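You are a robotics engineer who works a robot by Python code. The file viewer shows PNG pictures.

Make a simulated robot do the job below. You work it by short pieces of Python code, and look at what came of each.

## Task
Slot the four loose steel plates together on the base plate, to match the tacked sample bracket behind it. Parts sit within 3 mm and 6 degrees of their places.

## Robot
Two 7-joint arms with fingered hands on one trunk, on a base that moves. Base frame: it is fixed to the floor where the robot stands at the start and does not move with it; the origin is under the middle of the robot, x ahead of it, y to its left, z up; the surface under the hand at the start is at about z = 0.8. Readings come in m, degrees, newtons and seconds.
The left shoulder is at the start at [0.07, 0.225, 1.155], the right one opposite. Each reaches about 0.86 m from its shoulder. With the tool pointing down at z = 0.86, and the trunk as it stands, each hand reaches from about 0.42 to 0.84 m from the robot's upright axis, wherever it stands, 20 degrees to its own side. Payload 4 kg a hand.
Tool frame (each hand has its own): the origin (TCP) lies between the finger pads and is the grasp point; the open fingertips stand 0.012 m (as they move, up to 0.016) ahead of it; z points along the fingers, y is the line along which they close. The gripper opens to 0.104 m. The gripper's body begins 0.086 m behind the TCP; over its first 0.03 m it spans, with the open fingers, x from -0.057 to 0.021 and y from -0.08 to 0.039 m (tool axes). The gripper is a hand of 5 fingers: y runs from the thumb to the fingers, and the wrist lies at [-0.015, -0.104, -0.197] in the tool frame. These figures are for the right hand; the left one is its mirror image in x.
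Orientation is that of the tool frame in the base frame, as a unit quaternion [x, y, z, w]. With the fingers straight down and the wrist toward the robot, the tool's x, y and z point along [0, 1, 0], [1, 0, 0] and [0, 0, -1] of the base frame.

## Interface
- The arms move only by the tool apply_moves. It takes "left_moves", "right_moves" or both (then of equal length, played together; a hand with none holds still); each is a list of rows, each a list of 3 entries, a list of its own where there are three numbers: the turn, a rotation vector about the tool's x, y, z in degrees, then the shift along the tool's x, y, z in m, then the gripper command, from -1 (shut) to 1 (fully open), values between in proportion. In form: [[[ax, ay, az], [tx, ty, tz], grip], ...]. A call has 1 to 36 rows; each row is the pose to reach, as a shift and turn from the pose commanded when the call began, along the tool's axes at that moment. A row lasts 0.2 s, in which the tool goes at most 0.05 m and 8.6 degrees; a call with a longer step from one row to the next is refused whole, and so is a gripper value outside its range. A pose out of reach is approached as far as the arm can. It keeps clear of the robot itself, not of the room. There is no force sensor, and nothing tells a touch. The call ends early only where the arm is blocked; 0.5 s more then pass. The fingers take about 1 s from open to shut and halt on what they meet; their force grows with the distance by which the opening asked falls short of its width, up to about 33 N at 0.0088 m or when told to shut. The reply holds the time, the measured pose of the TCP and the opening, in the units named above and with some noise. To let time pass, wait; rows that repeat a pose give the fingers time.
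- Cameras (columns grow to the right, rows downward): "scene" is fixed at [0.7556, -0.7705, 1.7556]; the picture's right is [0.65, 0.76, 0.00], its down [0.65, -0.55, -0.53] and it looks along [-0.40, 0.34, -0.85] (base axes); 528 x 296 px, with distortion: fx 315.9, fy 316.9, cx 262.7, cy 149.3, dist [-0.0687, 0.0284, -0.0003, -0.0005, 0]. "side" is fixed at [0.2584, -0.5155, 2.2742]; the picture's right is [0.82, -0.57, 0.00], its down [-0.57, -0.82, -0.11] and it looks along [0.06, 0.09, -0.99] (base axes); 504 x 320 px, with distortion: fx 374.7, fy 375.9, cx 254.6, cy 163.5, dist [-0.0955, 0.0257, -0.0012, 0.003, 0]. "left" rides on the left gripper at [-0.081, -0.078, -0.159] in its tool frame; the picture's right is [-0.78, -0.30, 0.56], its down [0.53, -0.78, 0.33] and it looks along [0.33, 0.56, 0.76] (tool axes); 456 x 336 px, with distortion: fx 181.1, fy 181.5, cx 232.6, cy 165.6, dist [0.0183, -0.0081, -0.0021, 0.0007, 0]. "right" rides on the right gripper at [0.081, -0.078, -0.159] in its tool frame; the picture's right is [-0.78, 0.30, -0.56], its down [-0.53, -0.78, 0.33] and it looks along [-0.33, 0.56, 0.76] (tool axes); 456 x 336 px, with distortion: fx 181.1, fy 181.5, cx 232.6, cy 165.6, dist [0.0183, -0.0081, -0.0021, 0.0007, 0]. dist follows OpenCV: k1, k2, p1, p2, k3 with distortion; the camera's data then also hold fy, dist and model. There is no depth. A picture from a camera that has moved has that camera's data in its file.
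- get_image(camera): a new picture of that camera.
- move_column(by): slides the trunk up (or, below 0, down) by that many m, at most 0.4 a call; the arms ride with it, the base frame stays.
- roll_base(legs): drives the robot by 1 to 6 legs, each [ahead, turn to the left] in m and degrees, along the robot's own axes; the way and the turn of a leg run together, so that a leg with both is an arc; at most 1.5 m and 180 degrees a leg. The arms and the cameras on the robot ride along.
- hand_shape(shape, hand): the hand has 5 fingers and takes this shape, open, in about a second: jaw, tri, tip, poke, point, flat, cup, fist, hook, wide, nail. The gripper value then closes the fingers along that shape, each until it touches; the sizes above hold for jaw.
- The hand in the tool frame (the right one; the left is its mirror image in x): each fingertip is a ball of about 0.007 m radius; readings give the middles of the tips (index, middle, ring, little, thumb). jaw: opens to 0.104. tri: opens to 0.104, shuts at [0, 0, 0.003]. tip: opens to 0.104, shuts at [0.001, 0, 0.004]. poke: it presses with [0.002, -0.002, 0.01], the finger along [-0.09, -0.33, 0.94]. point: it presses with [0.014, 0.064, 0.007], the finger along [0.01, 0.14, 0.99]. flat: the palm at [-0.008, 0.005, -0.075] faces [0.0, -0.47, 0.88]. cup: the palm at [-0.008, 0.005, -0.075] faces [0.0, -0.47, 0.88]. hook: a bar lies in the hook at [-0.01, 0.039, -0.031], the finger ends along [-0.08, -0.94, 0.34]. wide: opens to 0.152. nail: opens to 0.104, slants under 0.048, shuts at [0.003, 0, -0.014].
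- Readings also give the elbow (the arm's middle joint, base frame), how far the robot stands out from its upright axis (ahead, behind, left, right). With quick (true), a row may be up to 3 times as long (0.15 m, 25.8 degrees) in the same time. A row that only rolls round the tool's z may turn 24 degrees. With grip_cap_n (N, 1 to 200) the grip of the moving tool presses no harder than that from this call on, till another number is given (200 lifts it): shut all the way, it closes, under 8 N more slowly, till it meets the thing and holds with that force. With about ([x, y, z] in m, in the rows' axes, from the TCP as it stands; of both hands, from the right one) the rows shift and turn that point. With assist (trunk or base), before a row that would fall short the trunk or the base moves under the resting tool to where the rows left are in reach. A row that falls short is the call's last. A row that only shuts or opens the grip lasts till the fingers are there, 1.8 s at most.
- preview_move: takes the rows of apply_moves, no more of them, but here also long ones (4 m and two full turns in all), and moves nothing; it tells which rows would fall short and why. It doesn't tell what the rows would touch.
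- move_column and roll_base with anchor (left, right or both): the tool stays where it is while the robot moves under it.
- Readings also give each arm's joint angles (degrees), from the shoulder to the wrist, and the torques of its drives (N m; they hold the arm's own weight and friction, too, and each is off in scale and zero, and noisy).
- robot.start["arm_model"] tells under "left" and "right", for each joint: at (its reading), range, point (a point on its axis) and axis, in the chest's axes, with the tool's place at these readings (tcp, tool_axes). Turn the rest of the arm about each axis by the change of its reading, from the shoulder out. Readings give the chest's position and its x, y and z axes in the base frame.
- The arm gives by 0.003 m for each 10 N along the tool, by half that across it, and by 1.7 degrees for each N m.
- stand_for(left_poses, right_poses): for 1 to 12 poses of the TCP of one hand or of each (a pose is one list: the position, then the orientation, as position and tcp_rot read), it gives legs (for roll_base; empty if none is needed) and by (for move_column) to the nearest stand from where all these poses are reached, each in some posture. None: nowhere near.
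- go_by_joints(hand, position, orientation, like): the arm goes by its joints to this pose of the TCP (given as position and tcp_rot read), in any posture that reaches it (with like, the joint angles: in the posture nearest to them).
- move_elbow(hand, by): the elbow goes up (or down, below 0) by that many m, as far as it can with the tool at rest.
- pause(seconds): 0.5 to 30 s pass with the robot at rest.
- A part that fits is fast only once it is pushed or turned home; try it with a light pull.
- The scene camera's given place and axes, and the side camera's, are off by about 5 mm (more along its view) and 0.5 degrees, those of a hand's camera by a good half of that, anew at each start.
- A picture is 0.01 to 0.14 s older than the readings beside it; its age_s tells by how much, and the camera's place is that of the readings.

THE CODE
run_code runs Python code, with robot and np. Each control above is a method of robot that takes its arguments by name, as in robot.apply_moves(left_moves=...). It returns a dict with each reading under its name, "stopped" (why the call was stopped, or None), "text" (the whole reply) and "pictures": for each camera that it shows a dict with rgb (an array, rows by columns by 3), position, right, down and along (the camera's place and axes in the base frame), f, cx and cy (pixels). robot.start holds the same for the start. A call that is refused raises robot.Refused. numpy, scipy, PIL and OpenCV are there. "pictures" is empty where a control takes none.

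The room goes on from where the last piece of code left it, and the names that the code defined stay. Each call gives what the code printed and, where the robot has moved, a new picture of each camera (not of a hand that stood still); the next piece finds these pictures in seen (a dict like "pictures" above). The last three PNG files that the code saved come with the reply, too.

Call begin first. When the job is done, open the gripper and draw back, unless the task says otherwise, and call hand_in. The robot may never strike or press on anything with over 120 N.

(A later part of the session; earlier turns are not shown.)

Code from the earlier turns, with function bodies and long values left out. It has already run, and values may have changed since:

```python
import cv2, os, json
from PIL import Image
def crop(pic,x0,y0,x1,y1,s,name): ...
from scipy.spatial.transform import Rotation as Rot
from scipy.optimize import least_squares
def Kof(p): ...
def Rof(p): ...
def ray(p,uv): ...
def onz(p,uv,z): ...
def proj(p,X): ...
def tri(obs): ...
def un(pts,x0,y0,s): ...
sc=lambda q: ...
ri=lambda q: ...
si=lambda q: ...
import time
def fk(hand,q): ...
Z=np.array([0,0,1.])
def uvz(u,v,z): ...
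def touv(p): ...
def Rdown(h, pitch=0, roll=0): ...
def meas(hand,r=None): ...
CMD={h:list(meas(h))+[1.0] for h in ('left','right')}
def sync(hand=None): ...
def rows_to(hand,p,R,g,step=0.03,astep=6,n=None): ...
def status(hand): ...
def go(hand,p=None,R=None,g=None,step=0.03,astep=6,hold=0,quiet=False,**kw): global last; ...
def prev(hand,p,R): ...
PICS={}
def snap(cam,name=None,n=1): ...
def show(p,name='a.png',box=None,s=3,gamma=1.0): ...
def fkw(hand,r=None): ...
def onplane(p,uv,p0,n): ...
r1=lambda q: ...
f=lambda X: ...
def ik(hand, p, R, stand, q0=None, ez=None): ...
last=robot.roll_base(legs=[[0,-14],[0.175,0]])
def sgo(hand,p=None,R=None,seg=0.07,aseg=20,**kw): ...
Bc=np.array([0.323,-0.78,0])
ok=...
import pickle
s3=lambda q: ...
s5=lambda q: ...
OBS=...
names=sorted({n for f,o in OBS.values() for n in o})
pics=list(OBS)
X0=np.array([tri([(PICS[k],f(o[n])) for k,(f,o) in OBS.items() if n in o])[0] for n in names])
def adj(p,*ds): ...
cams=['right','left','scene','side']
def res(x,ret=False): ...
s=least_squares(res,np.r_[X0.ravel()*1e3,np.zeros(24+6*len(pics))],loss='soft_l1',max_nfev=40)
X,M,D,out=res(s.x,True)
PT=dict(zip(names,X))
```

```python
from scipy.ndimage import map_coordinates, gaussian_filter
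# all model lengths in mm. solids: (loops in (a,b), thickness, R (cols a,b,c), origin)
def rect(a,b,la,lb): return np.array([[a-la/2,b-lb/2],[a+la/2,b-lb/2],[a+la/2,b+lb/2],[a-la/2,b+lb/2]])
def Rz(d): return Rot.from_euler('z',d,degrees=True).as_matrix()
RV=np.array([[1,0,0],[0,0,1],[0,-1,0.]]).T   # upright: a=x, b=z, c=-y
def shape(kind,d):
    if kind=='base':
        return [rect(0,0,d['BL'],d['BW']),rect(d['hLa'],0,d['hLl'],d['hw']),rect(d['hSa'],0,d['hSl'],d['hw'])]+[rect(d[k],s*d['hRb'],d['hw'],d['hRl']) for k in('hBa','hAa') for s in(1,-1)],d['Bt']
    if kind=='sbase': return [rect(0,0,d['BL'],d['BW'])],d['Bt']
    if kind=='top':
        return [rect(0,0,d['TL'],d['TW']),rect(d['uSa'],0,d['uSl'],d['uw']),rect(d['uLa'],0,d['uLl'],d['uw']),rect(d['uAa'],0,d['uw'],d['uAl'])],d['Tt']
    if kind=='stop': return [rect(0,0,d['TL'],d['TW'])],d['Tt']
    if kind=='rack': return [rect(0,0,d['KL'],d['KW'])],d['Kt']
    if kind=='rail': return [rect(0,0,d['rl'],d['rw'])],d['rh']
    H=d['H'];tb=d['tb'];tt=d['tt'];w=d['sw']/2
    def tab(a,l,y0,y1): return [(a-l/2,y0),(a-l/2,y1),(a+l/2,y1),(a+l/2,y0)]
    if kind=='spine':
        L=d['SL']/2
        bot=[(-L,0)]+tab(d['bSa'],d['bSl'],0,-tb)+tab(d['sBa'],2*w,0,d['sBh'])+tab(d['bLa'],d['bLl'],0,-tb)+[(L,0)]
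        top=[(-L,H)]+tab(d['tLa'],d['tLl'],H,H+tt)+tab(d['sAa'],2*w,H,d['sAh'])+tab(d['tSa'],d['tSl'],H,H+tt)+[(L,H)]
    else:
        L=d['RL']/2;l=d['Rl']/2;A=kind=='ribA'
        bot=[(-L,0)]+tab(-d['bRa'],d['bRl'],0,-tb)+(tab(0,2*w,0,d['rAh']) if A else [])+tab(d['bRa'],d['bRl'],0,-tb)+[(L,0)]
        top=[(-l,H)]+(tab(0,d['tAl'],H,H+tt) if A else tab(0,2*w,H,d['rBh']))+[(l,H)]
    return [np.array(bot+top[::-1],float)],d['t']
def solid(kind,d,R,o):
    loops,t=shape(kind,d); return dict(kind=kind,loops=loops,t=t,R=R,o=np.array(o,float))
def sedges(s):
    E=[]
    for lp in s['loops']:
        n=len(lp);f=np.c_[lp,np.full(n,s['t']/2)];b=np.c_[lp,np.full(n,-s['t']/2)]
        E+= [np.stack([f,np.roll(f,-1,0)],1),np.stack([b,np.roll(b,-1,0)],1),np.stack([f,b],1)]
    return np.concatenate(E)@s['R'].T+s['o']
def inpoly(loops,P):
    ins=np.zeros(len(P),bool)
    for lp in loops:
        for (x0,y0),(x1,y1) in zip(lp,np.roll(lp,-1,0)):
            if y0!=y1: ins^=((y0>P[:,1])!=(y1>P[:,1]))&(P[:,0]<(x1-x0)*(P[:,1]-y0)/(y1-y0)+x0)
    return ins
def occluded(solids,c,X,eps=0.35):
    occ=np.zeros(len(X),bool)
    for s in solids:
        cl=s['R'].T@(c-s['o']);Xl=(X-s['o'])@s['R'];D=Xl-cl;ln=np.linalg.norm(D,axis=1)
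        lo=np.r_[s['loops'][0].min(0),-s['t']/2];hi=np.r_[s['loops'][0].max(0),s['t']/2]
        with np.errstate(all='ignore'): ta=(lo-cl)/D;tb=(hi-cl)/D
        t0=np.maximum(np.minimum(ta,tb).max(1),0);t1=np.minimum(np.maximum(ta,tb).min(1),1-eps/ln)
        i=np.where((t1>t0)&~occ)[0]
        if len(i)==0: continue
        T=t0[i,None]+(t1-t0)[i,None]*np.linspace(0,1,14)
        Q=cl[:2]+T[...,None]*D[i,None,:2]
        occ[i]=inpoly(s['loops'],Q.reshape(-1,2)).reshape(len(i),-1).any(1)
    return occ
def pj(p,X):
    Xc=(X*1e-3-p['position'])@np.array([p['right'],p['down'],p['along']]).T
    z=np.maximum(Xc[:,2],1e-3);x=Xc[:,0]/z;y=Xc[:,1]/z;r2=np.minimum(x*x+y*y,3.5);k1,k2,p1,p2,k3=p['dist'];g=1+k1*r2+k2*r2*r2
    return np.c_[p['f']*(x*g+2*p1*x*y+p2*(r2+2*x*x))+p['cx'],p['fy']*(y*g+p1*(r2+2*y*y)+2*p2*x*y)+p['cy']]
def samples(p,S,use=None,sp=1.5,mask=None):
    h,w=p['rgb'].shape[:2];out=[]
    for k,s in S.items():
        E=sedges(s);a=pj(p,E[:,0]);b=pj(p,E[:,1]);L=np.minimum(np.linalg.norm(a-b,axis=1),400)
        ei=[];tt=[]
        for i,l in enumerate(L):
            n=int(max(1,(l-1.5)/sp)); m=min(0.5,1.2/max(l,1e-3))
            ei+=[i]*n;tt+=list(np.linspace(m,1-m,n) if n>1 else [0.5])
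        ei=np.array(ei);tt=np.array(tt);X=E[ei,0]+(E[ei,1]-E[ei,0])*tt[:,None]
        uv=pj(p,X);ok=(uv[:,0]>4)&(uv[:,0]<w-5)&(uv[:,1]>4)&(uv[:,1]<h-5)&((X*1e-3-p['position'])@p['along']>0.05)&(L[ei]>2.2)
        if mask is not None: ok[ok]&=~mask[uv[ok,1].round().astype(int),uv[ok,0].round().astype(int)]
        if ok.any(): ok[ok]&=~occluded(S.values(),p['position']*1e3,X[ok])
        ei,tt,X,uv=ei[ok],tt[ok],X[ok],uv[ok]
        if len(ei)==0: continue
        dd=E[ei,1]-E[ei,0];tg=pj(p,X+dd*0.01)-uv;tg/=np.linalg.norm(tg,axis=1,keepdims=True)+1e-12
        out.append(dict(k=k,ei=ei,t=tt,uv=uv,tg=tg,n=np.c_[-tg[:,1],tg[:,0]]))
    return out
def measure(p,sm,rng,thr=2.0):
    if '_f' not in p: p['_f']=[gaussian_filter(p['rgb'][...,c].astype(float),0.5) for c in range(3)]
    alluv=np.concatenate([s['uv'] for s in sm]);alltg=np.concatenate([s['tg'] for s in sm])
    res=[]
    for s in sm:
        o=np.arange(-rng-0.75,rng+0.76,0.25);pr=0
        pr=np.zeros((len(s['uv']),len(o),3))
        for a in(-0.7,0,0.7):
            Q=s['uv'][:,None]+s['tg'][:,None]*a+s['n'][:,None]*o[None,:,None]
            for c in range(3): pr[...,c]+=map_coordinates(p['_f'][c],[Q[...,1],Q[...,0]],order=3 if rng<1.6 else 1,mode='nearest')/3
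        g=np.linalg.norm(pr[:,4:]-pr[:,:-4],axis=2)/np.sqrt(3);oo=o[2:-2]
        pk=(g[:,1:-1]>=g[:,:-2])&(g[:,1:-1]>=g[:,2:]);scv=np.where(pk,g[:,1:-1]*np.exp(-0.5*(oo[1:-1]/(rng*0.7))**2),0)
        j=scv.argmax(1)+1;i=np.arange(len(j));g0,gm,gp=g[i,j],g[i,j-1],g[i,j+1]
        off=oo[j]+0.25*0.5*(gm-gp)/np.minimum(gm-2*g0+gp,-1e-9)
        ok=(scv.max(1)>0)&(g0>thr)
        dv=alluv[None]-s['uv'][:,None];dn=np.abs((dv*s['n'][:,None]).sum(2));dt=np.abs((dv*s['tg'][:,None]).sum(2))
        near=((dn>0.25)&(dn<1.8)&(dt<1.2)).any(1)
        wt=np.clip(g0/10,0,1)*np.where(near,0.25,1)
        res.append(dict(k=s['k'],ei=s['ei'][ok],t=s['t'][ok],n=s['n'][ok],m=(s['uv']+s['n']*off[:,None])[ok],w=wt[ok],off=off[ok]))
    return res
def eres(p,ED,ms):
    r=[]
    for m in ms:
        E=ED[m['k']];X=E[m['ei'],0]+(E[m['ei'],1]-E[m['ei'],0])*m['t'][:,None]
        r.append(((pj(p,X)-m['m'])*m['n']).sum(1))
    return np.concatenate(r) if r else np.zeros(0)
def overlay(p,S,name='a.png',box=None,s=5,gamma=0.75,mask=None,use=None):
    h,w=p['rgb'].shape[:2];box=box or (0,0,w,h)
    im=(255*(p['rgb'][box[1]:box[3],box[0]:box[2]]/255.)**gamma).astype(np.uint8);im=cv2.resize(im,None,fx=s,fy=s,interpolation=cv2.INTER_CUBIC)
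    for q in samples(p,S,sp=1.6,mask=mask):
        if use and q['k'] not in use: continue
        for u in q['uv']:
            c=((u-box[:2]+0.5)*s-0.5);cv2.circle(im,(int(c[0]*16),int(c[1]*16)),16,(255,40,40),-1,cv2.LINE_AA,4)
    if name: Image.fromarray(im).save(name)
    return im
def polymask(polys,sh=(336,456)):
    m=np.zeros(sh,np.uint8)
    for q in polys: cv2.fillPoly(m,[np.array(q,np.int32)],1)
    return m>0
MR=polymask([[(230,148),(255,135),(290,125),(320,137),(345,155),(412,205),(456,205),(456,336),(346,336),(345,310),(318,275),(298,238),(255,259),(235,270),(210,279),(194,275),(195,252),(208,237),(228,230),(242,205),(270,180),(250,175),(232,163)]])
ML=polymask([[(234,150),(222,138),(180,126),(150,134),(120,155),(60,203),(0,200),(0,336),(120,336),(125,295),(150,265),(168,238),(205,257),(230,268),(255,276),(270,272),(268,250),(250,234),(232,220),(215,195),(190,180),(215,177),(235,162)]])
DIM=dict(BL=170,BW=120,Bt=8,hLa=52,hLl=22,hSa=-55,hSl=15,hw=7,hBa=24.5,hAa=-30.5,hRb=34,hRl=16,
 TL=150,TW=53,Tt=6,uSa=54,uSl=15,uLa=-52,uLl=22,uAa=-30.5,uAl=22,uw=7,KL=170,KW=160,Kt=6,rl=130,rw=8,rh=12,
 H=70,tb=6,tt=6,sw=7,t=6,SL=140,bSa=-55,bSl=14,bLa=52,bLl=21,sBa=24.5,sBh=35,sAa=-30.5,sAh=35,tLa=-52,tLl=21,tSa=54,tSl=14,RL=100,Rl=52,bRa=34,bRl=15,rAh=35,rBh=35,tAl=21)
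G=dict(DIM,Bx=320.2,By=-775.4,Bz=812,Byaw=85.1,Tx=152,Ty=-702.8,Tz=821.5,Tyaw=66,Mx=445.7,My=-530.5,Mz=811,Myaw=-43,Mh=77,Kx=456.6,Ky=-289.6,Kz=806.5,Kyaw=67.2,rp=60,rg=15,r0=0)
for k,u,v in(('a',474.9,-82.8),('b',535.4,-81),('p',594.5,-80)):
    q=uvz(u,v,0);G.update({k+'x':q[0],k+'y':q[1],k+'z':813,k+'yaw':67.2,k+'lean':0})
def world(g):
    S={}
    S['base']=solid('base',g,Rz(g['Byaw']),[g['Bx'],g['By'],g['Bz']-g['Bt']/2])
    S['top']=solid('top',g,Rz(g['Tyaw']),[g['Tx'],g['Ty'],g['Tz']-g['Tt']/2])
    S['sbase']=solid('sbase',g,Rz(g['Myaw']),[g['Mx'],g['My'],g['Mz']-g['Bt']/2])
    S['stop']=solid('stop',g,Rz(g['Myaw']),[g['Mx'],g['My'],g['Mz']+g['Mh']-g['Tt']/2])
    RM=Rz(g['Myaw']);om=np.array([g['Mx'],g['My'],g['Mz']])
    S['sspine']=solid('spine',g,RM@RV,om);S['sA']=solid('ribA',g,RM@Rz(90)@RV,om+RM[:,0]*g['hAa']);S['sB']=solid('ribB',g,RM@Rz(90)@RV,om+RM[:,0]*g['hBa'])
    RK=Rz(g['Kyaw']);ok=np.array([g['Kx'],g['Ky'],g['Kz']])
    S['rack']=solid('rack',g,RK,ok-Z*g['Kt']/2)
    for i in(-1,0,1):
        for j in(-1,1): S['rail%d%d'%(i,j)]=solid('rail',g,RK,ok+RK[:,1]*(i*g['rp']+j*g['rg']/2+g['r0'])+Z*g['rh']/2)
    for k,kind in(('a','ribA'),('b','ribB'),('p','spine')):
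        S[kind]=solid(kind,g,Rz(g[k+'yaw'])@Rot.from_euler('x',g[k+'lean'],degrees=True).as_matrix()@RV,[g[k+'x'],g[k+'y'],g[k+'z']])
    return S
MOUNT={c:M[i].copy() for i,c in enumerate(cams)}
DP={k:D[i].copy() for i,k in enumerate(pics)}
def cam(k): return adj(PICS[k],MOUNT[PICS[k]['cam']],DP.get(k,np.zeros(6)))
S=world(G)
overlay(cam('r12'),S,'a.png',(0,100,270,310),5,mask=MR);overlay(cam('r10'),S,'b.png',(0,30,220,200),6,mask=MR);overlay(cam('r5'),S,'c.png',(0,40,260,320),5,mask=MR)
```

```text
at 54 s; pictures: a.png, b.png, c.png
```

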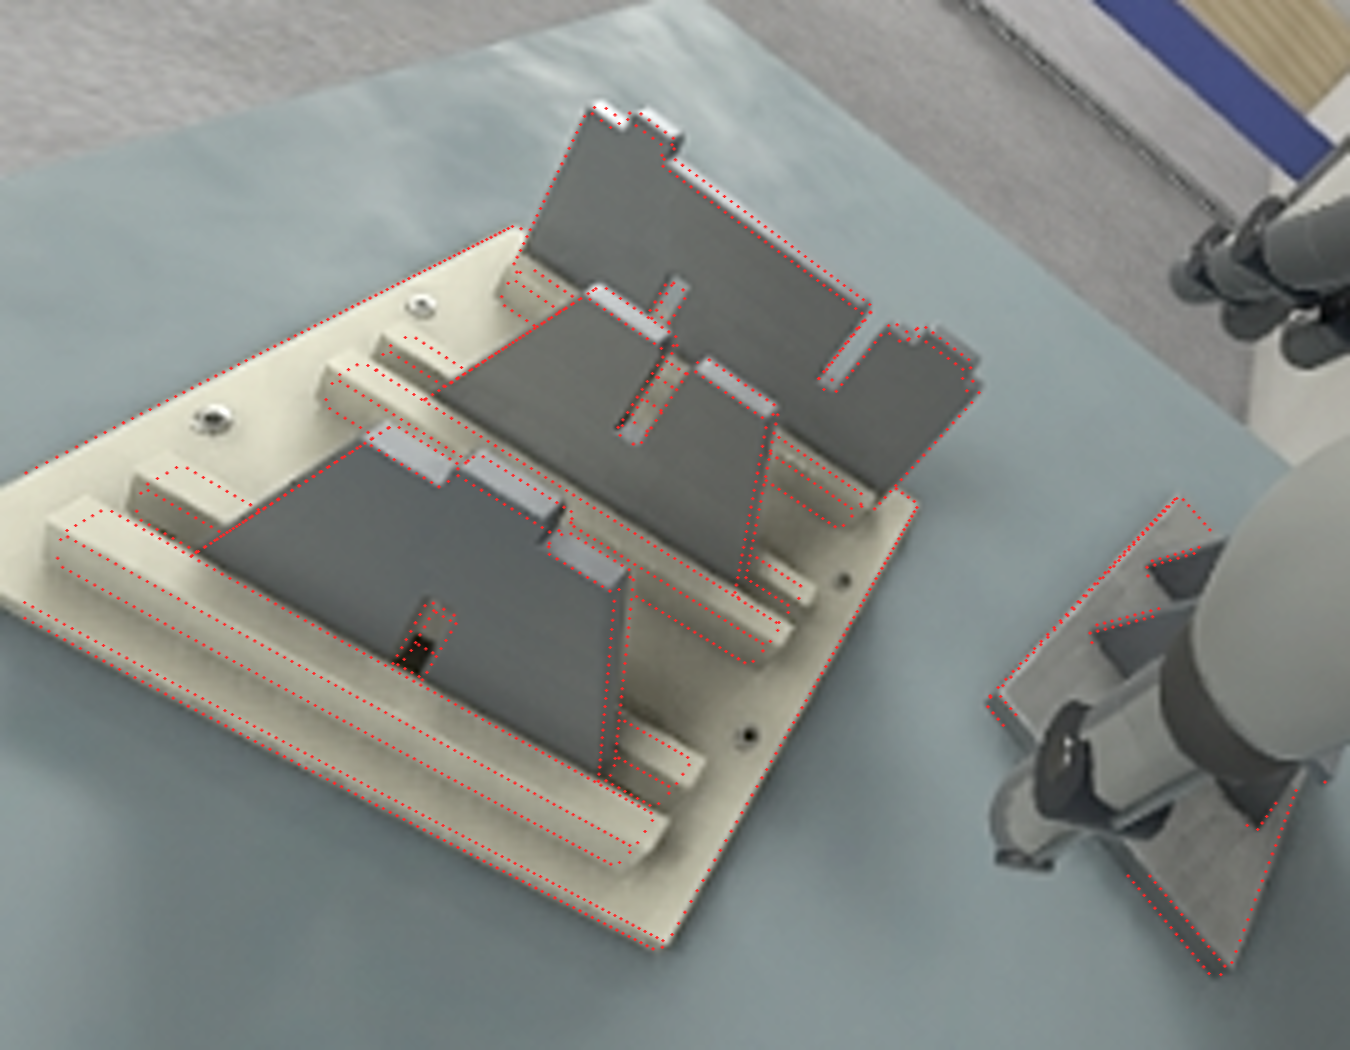

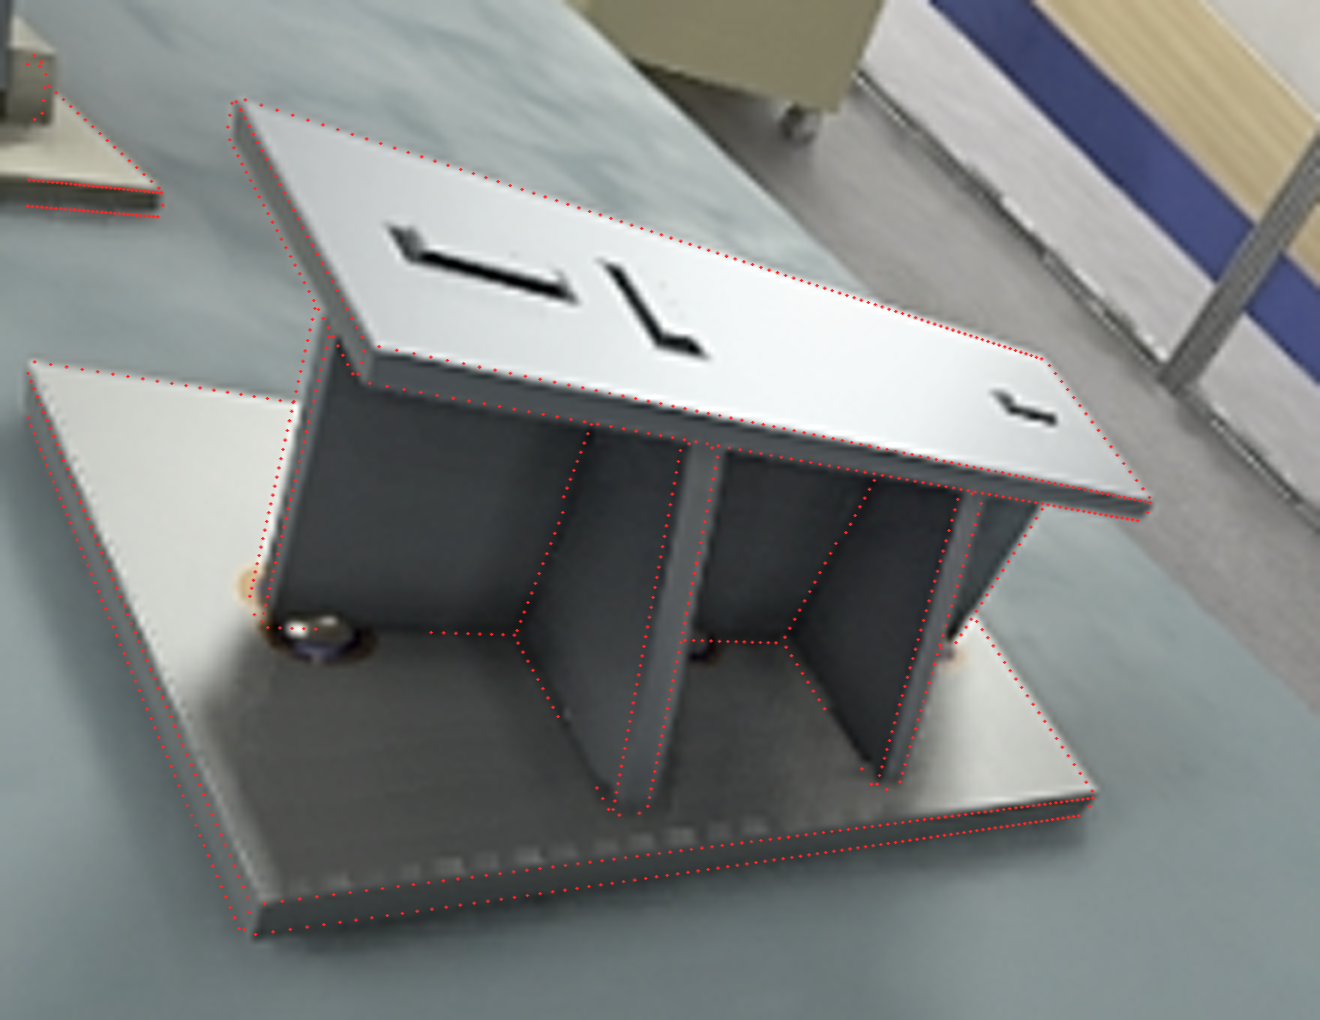

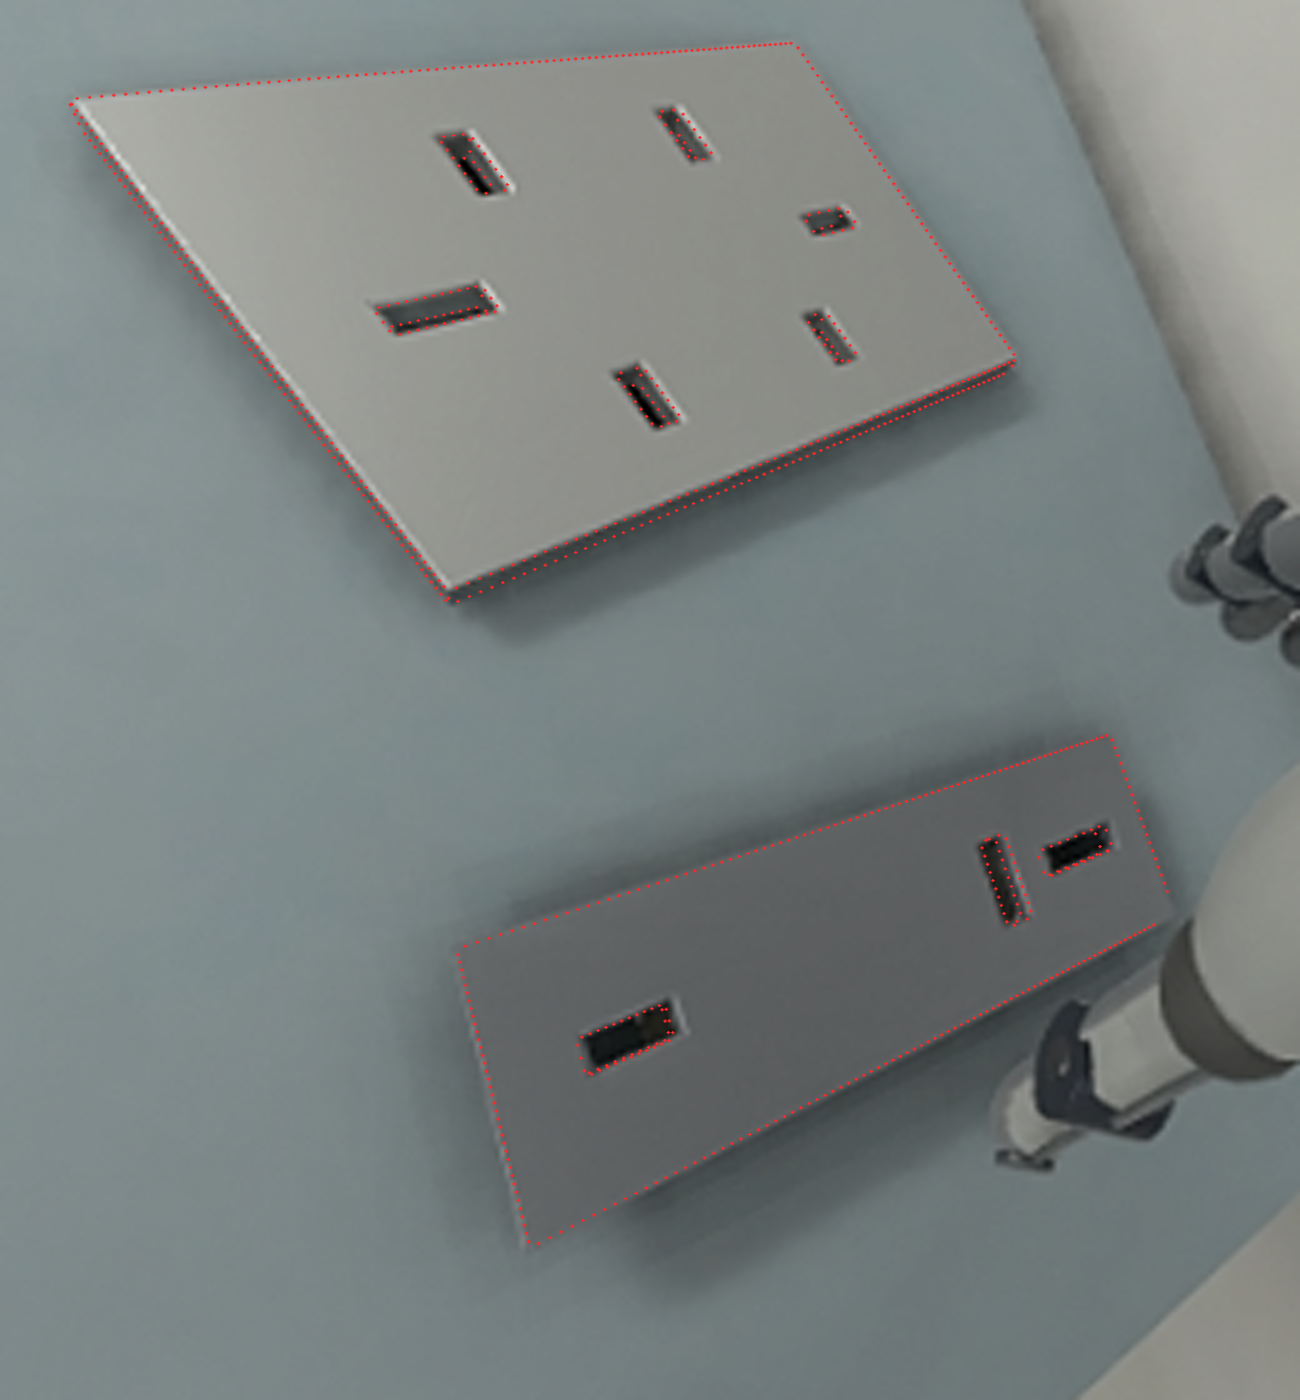

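```python
for k in 'abp': G[k+'tilt']=0
_w0=world
def world(g):
    S=_w0(g)
    for k,kind in(('a','ribA'),('b','ribB'),('p','spine')):
        S[kind]['R']=Rz(g[k+'yaw'])@Rot.from_euler('xy',[g[k+'lean'],g[k+'tilt']],degrees=True).as_matrix()@RV
    return S
G.update(rl=135,rh=14,SL=138)
def maskof(k): return {'right':MR,'left':ML}.get(PICS[k]['cam'])
def globalfit(keys,free,rng,G0,iters=3,sig=0.35,world=None):
    global G
    world=world or globals()['world']
    S=world(G);ms={}
    for k in keys:
        DP.setdefault(k,np.zeros(6));q=cam(k);sm=samples(q,S,mask=maskof(k));ms[k]=measure(q,sm,rng) if sm else []
        if '_f' in q: PICS[k]['_f']=q['_f']
    keys=[k for k in keys if ms[k]]
    W={k:np.concatenate([m['w'] for m in ms[k]]) for k in keys}
    nf=len(free);N=nf+24+6*len(keys)
    for it in range(iters):
        ED={k:sedges(s) for k,s in world(G).items()};EDs=[]
        for f in free:
            g=dict(G);g[f]+=0.01;e={k:sedges(s) for k,s in world(g).items()};EDs.append((e,{k for k in e if not np.array_equal(e[k],ED[k])}))
        A=np.zeros((N,N));b=np.zeros(N);rms={}
        for i,k in enumerate(keys):
            q=cam(k);r=eres(q,ED,ms[k]);J=np.zeros((len(r),N));ks={m['k'] for m in ms[k]};cn=PICS[k]['cam'];ci=cams.index(cn)
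            for j,(e,ch) in enumerate(EDs):
                if ch&ks: J[:,j]=(eres(q,e,ms[k])-r)/0.01
            for j in range(6):
                d=np.zeros(6);d[j]=0.01;J[:,nf+24+6*i+j]=J[:,nf+6*ci+j]=(eres(adj(q,d),ED,ms[k])-r)/0.01
            w=W[k]**2/(1+(r/sig)**2)/sig**2/6
            A+=J.T@(J*w[:,None]);b+=J.T@(w*r);rms[k]=round(float(np.median(np.abs(r))),2)
            sg=np.array([1.2]*3+[0.15]*3) if cn in('left','right') else np.full(6,0.01)
            ii=nf+24+6*i+np.arange(6);A[ii,ii]+=1/sg**2;b[ii]+=DP[k]/sg**2
        for ci,cn in enumerate(cams):
            sg=np.array([3]*3+[.3]*3) if ci<2 else np.array([5]*3+[.5]*3);ii=nf+6*ci+np.arange(6);A[ii,ii]+=1/sg**2;b[ii]+=MOUNT[cn]/sg**2
        for j,f in enumerate(free): A[j,j]+=1/4.**2;b[j]+=(G[f]-G0[f])/4.**2
        dx=-np.linalg.solve(A,b)
        for j,f in enumerate(free): G[f]+=dx[j]
        for ci,cn in enumerate(cams): MOUNT[cn]=MOUNT[cn]+dx[nf+6*ci:][:6]
        for i,k in enumerate(keys): DP[k]=DP[k]+dx[nf+24+6*i:][:6]
    sd=np.sqrt(np.diag(np.linalg.inv(A)))
    return rms,dict(zip(free,sd)),sd[nf:nf+24].reshape(4,6)
G0=dict(G)
keys=['r1','r3','r4','r5','r6','r7','r8','r9','r10','r11','r12','r13','l2','l3','scene1','side1']
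free=[f for f in G if f not in('tb','bSa','bSl','bLa','bLl','bRa','bRl')]
t0=time.time()
for rng in (3,2.5,2,1.5,1.2):
    rms,sd,sm_=globalfit(keys,free,rng,G0,2);print(rng,rms,time.time()-t0)
print({f:(round(float(G[f]),2),round(float(sd[f]),2)) for f in free})
print(MOUNT,sm_)
for k in keys: print(k,DP[k].round(2))
S=world(G)
overlay(cam('r12'),S,'a.png',(0,100,220,300),6,mask=MR);overlay(cam('r13'),S,'b.png',(0,120,220,336),6,mask=MR);overlay(cam('r7'),S,'c.png',(0,80,260,336),5,mask=MR)
```

```text
3 {'r1': 0.27, 'r3': 0.26, 'r4': 0.27, 'r5': 0.19, 'r6': 0.1, 'r7': 0.27, 'r8': 0.21, 'r9': 0.24, 'r10': 0.23, 'r11': 0.3, 'r12': 0.23, 'r13': 0.34, 'l2': 0.54, 'l3': 0.36, 'scene1': 0.28, 'side1': 0.27} 3.815155029296875
2.5 {'r1': 0.19, 'r3': 0.27, 'r4': 0.17, 'r5': 0.15, 'r6': 0.08, 'r7': 0.13, 'r8': 0.14, 'r9': 0.19, 'r10': 0.18, 'r11': 0.23, 'r12': 0.18, 'r13': 0.23, 'l2': 0.32, 'l3': 0.25, 'scene1': 0.25, 'side1': 0.22} 8.281251907348633
2 {'r1': 0.17, 'r3': 0.27, 'r4': 0.15, 'r5': 0.14, 'r6': 0.08, 'r7': 0.13, 'r8': 0.13, 'r9': 0.18, 'r10': 0.19, 'r11': 0.2, 'r12': 0.15, 'r13': 0.21, 'l2': 0.3, 'l3': 0.21, 'scene1': 0.24, 'side1': 0.21} 12.021186113357544
1.5 {'r1': 0.16, 'r3': 0.21, 'r4': 0.12, 'r5': 0.1, 'r6': 0.07, 'r7': 0.12, 'r8': 0.1, 'r9': 0.16, 'r10': 0.14, 'r11': 0.16, 'r12': 0.14, 'r13': 0.17, 'l2': 0.26, 'l3': 0.2, 'scene1': 0.19, 'side1': 0.15} 22.390007972717285
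1.2 {'r1': 0.15, 'r3': 0.2, 'r4': 0.11, 'r5': 0.1, 'r6': 0.07, 'r7': 0.12, 'r8': 0.1, 'r9': 0.14, 'r10': 0.13, 'r11': 0.15, 'r12': 0.14, 'r13': 0.16, 'l2': 0.24, 'l3': 0.19, 'scene1': 0.18, 'side1': 0.14} 31.98001766204834
{'BL': (169.87, 0.29), 'BW': (120.01, 0.21), 'Bt': (9.55, 0.17), 'hLa': (51.99, 0.44), 'hLl': (21.01, 0.83), 'hSa': (-53.63, 0.53), 'hSl': (14.54, 1.01), 'hw': (6.8, 0.12), 'hBa': (25.07, 0.09), 'hAa': (-29.81, 0.09), 'hRb': (33.95, 0.19), 'hRl': (16.86, 0.37), 'TL': (148.96, 0.31), 'TW': (53.95, 0.14), 'Tt': (6.12, 0.1), 'uSa': (52.32, 0.66), 'uSl': (14.83, 1.27), 'uLa': (-53.6, 1.13), 'uLl': (21.33, 2.13), 'uAa': (-29.32, 0.27), 'uAl': (21.62, 1.53), 'uw': (6.8, 0.26), 'KL': (169.06, 0.31), 'KW': (159.22, 0.43), 'Kt': (5.31, 0.23), 'rl': (134.93, 0.35), 'rw': (7.73, 0.06), 'rh': (15.58, 0.16), 'H': (70.19, 0.28), 'tt': (7.94, 0.18), 'sw': (6.85, 0.21), 't': (5.77, 0.06), 'SL': (139.03, 0.26), 'sBa': (25.04, 0.32), 'sBh': (36.3, 1.18), 'sAa': (-29.9, 0.18), 'sAh': (35.34, 1.02), 'tLa': (-53.52, 0.38), 'tLl': (20.19, 0.7), 'tSa': (51.82, 0.55), 'tSl': (13.06, 1.04), 'RL': (99.9, 0.37), 'Rl': (51.71, 0.26), 'rAh': (35.51, 1.57), 'rBh': (34.38, 1.34), 'tAl': (19.23, 0.49), 'Bx': (320.8, 0.74), 'By': (-775.68, 0.74), 'Bz': (810.78, 1.13), 'Byaw': (85.06, 0.1), 'Tx': (152.75, 0.69), 'Ty': (-702.76, 0.73), 'Tz': (820.76, 1.16), 'Tyaw': (65.98, 0.13), 'Mx': (446.77, 0.72), 'My': (-530.54, 0.75), 'Mz': (810.98, 1.11), 'Myaw': (-42.74, 0.1), 'Mh': (76.17, 0.17), 'Kx': (456.27, 0.84), 'Ky': (-290.3, 0.86), 'Kz': (807.45, 1.12), 'Kyaw': (67.2, 0.09), 'rp': (59.82, 0.11), 'rg': (15.8, 0.07), 'r0': (-0.21, 0.18), 'ax': (401.29, 0.82), 'ay': (-267.36, 0.84), 'az': (814.61, 1.12), 'ayaw': (67.17, 0.17), 'alean': (-0.02, 0.15), 'bx': (456.28, 0.89), 'by': (-290.52, 0.89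), 'bz': (814.76, 1.15), 'byaw': (67.16, 0.29), 'blean': (0.22, 0.36), 'px': (511.53, 0.9), 'py': (-313.74, 0.89), 'pz': (814.8, 1.14), 'pyaw': (67.1, 0.14), 'plean': (0.16, 0.3), 'atilt': (0.05, 0.19), 'btilt': (0.1, 0.33), 'ptilt': (0.04, 0.18)}
{'right': array([ 1.3189,  0.4844,  5.6226, -0.0096, -0.0818, -0.0003]), 'left': array([ 1.0958,  0.9202,  2.5099,  0.1977,  0.2274, -0.1898]), 'scene': array([ 1.3209,  0.3624,  0.5181,  0.2204,  0.0727, -0.0731]), 'side': array([-0.8565, -0.8888, -0.9252, -0.0849, -0.0561,  0.1629])} [[0.9273 0.7391 0.8888 0.0781 0.0696 0.0788]
 [1.2868 1.2229 1.2744 0.1274 0.1364 0.1229]
 [2.6707 3.7061 1.9706 0.2027 0.1448 0.1022]
 [4.4544 4.0599 2.6246 0.1578 0.1751 0.1016]]
r1 [-0.81 -0.01  0.16 -0.06  0.09  0.  ]
r3 [ 0.35  0.04 -0.92  0.   -0.01  0.04]
r4 [-0.65  0.48  1.32 -0.01 -0.03 -0.02]
r5 [ 0.18 -0.12 -0.06 -0.02 -0.05  0.04]
r6 [-0.9   0.62 -0.45 -0.06 -0.06 -0.01]
r7 [ 0.08 -0.28  0.83 -0.    0.02 -0.1 ]
r8 [-0.6   0.76  0.56 -0.01 -0.01  0.02]
r9 [ 0.4   0.81 -0.06  0.    0.12 -0.02]
r10 [ 1.01 -0.66  0.2   0.11 -0.02  0.05]
r11 [-0.44 -0.46 -0.13  0.06 -0.03 -0.03]
r12 [ 1.74 -0.51 -0.05  0.01  0.03 -0.03]
r13 [-0.16 -0.6  -0.51 -0.02 -0.06  0.06]
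l2 [ 0.29 -0.37  0.22 -0.03  0.01  0.02]
l3 [-0.12  0.51  0.18  0.08  0.05 -0.07]
scene1 [ 0.  0.  0.  0.  0. -0.]
side1 [-0. -0. -0. -0. -0.  0.]
at 54 s; pictures: a.png, b.png, c.png
```

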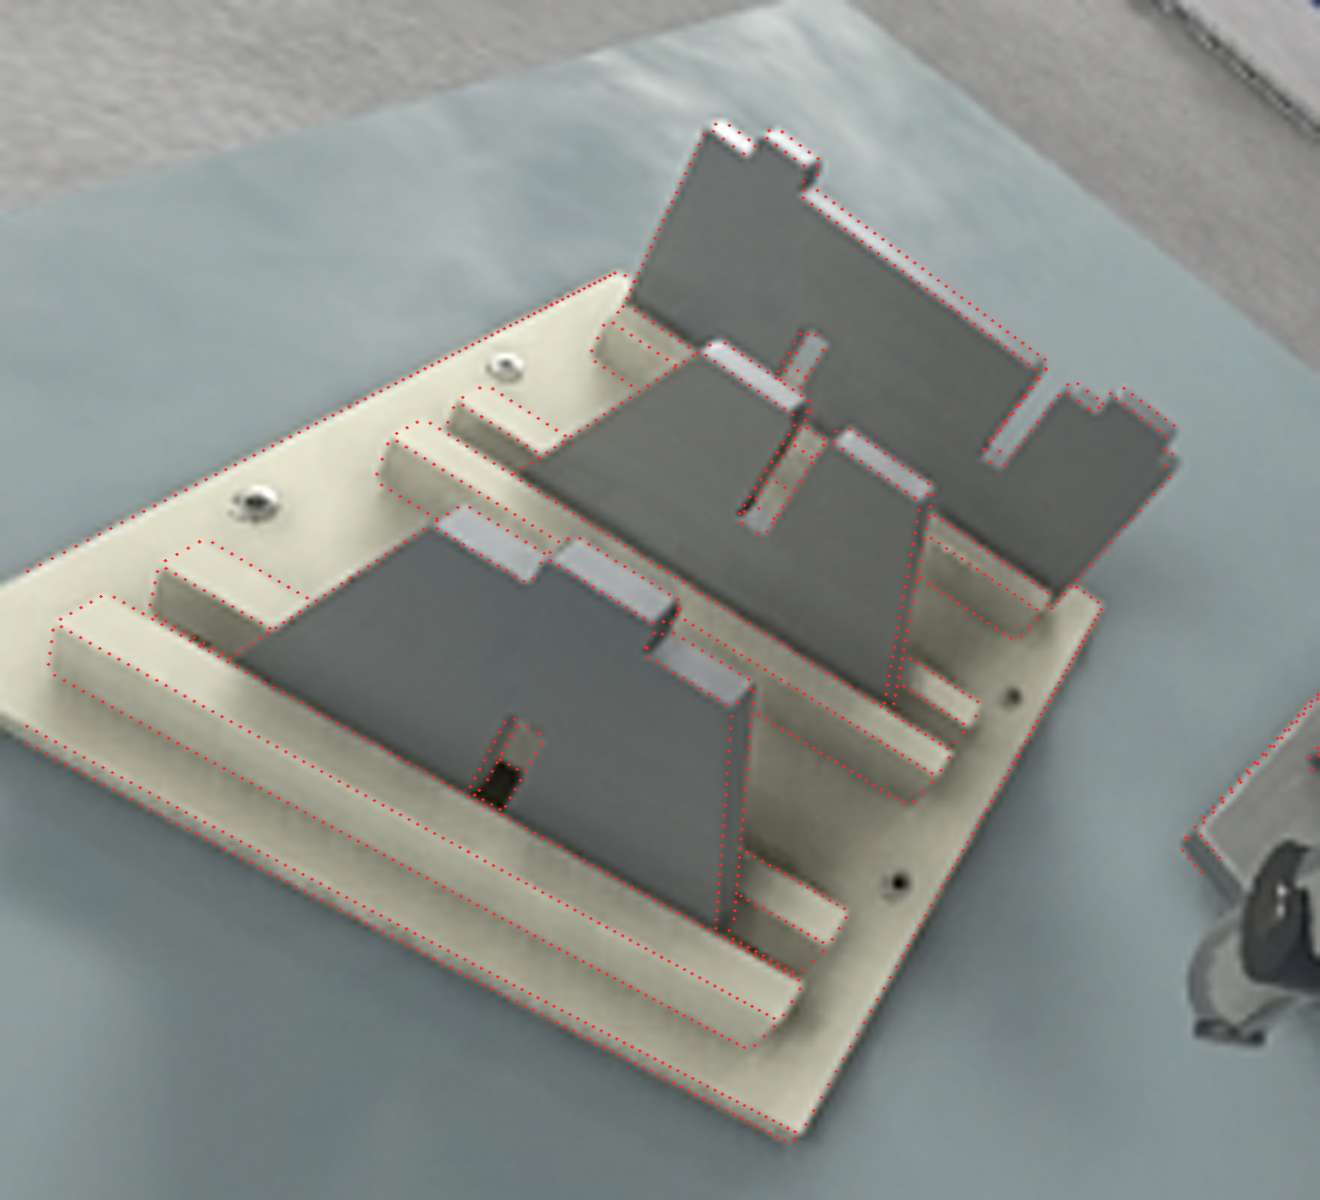

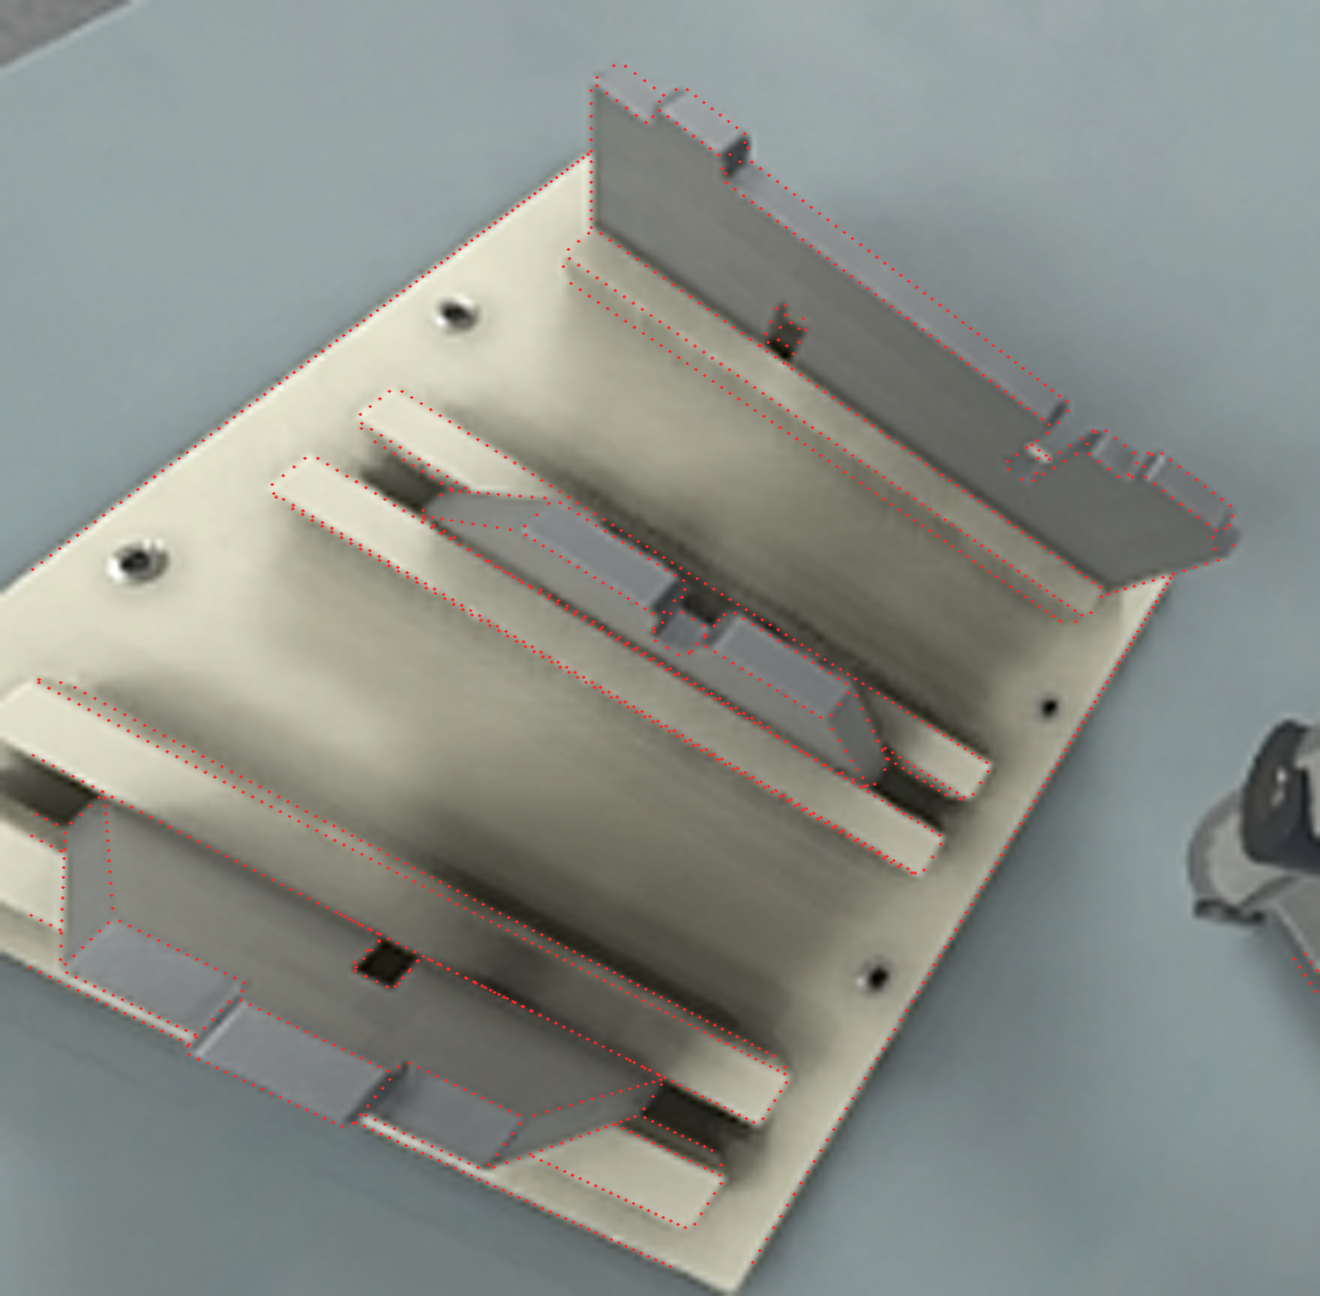

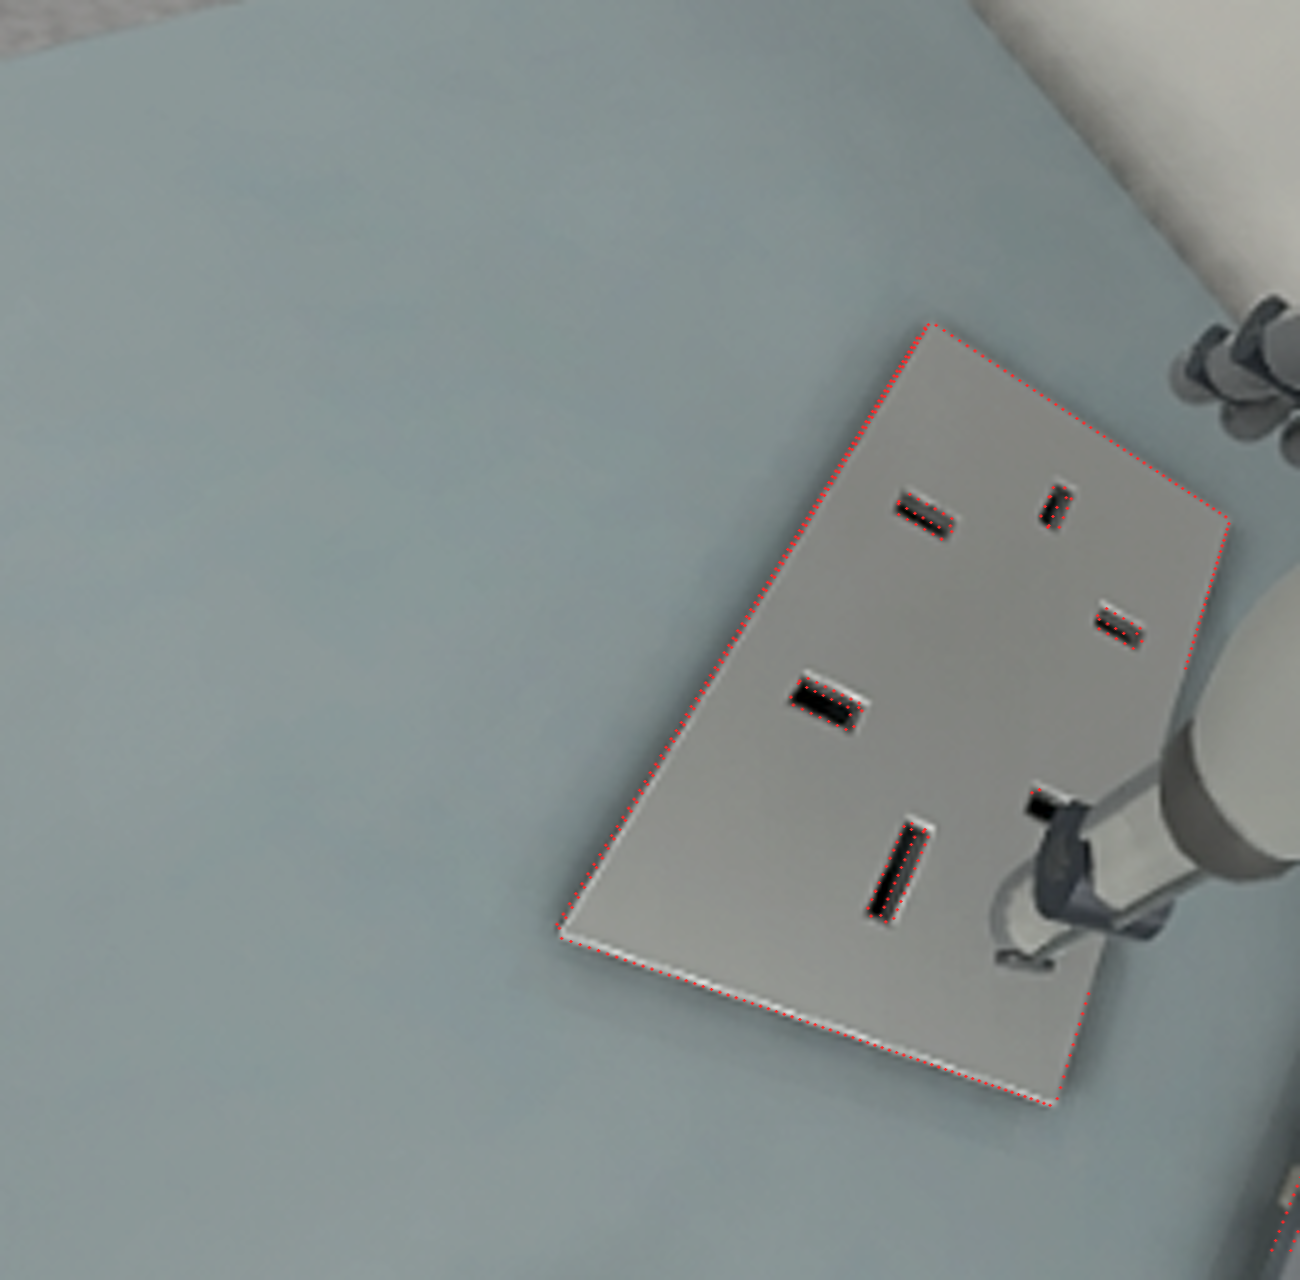

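```python
CT={}
for hand,ks in(('right',['r1','r3','r4','r5','r6','r7','r8','r9','r10','r11','r12','r13']),('left',['l2','l3'])):
    cs=[];Rs=[]
    for k in ks:
        q=cam(k);pt,Rt=PICS[k]['tool'][hand];cs.append(Rt.T@(q['position']-pt));Rs.append(Rt.T@Rof(q).T)
    Rm=Rot.from_matrix(Rs).mean();CT[hand]=(np.mean(cs,0),Rm.as_matrix())
    print(hand,np.mean(cs,0)*1e3,np.std(cs,0)*1e3,(Rot.from_matrix(Rs)*Rm.inv()).as_rotvec(degrees=True).std(0))
def toolcam(p,hand='right'):
    q=dict(p);q['position']=CT[hand][0];q['right'],q['down'],q['along']=CT[hand][1].T;return q
def tipsview(p,hand,name,box=(170,110,330,300),s=6):
    q=toolcam(p,hand);im=(255*(p['rgb'][box[1]:box[3],box[0]:box[2]]/255.)**0.7).astype(np.uint8);im=cv2.resize(im,None,fx=s,fy=s,interpolation=cv2.INTER_CUBIC)
    for t in last[hand+'_fingertips']:
        t=np.array(t);u=proj(q,t)[0];r=0.007/((t-q['position'])@q['along'])*q['f']*s;c=(u-box[:2]+0.5)*s
        cv2.circle(im,(int(c[0]),int(c[1])),int(r),(255,40,40),1,cv2.LINE_AA)
    if name: Image.fromarray(im).save(name)
    return im
ims=[tipsview(snap('right',None,3),'right',None,s=4)]
go('right',CMD['right'][0]+[0,0,0.03])
for sh in('tri','jaw'):
    last=robot.hand_shape(shape=sh,hand='right')
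    for g in(-0.4,-0.88):
        go('right',g=g,hold=2,quiet=True);print(sh,g,last['right_grip_width'],last['right_fingertips'])
        if g<-0.5: ims.append(tipsview(snap('right',sh+'shut',3),'right',None,s=4))
Image.fromarray(np.hstack(ims)).save('a.png')
```

```text
right [  77.0171  -75.2483 -155.4106] [0.7196 0.7224 0.8048] [0.0905 0.0842 0.0701]
left [ -81.256   -76.9471 -155.3079] [0.1398 0.3914 0.2424] [0.1077 0.0573 0.0468]
right p [ 0.4876 -0.3801  0.9634] err mm [-0.844  -0.7289 -1.6   ] rot err [-0.59 -0.17  0.05] w 0.1035 q [62.1, -3.7, -60.7, 75.5, 29.0, -80.5, 39.1] elbow uv [ 0.296 -0.401  1.071]
tri -0.4 0.0328 [[0.0082, 0.0222, 0.0042], [-0.0091, 0.0231, 0.0026], [-0.0252, -0.0076, -0.0549], [-0.0345, -0.0078, -0.0622], [0.0003, -0.0236, 0.0021]]
tri -0.88 0.0056 [[0.0098, 0.0106, 0.004], [-0.0097, 0.0102, 0.0031], [-0.0248, -0.0066, -0.0559], [-0.0345, -0.0078, -0.0622], [0.0005, -0.0109, 0.0027]]
jaw -0.4 0.0315 [[0.006, 0.0233, 0.0036], [-0.0112, 0.0231, 0.0045], [-0.0261, 0.0244, 0.0008], [-0.0425, 0.026, -0.011], [-0.0002, -0.024, 0.0035]]
jaw -0.88 0.0063 [[0.0064, 0.0091, 0.0039], [-0.0112, 0.01, 0.0045], [-0.0276, 0.011, 0.0001], [-0.0428, 0.0131, -0.0117], [0.0002, -0.011, 0.003]]
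at 64 s; pictures: scene, right, side, a.png
```

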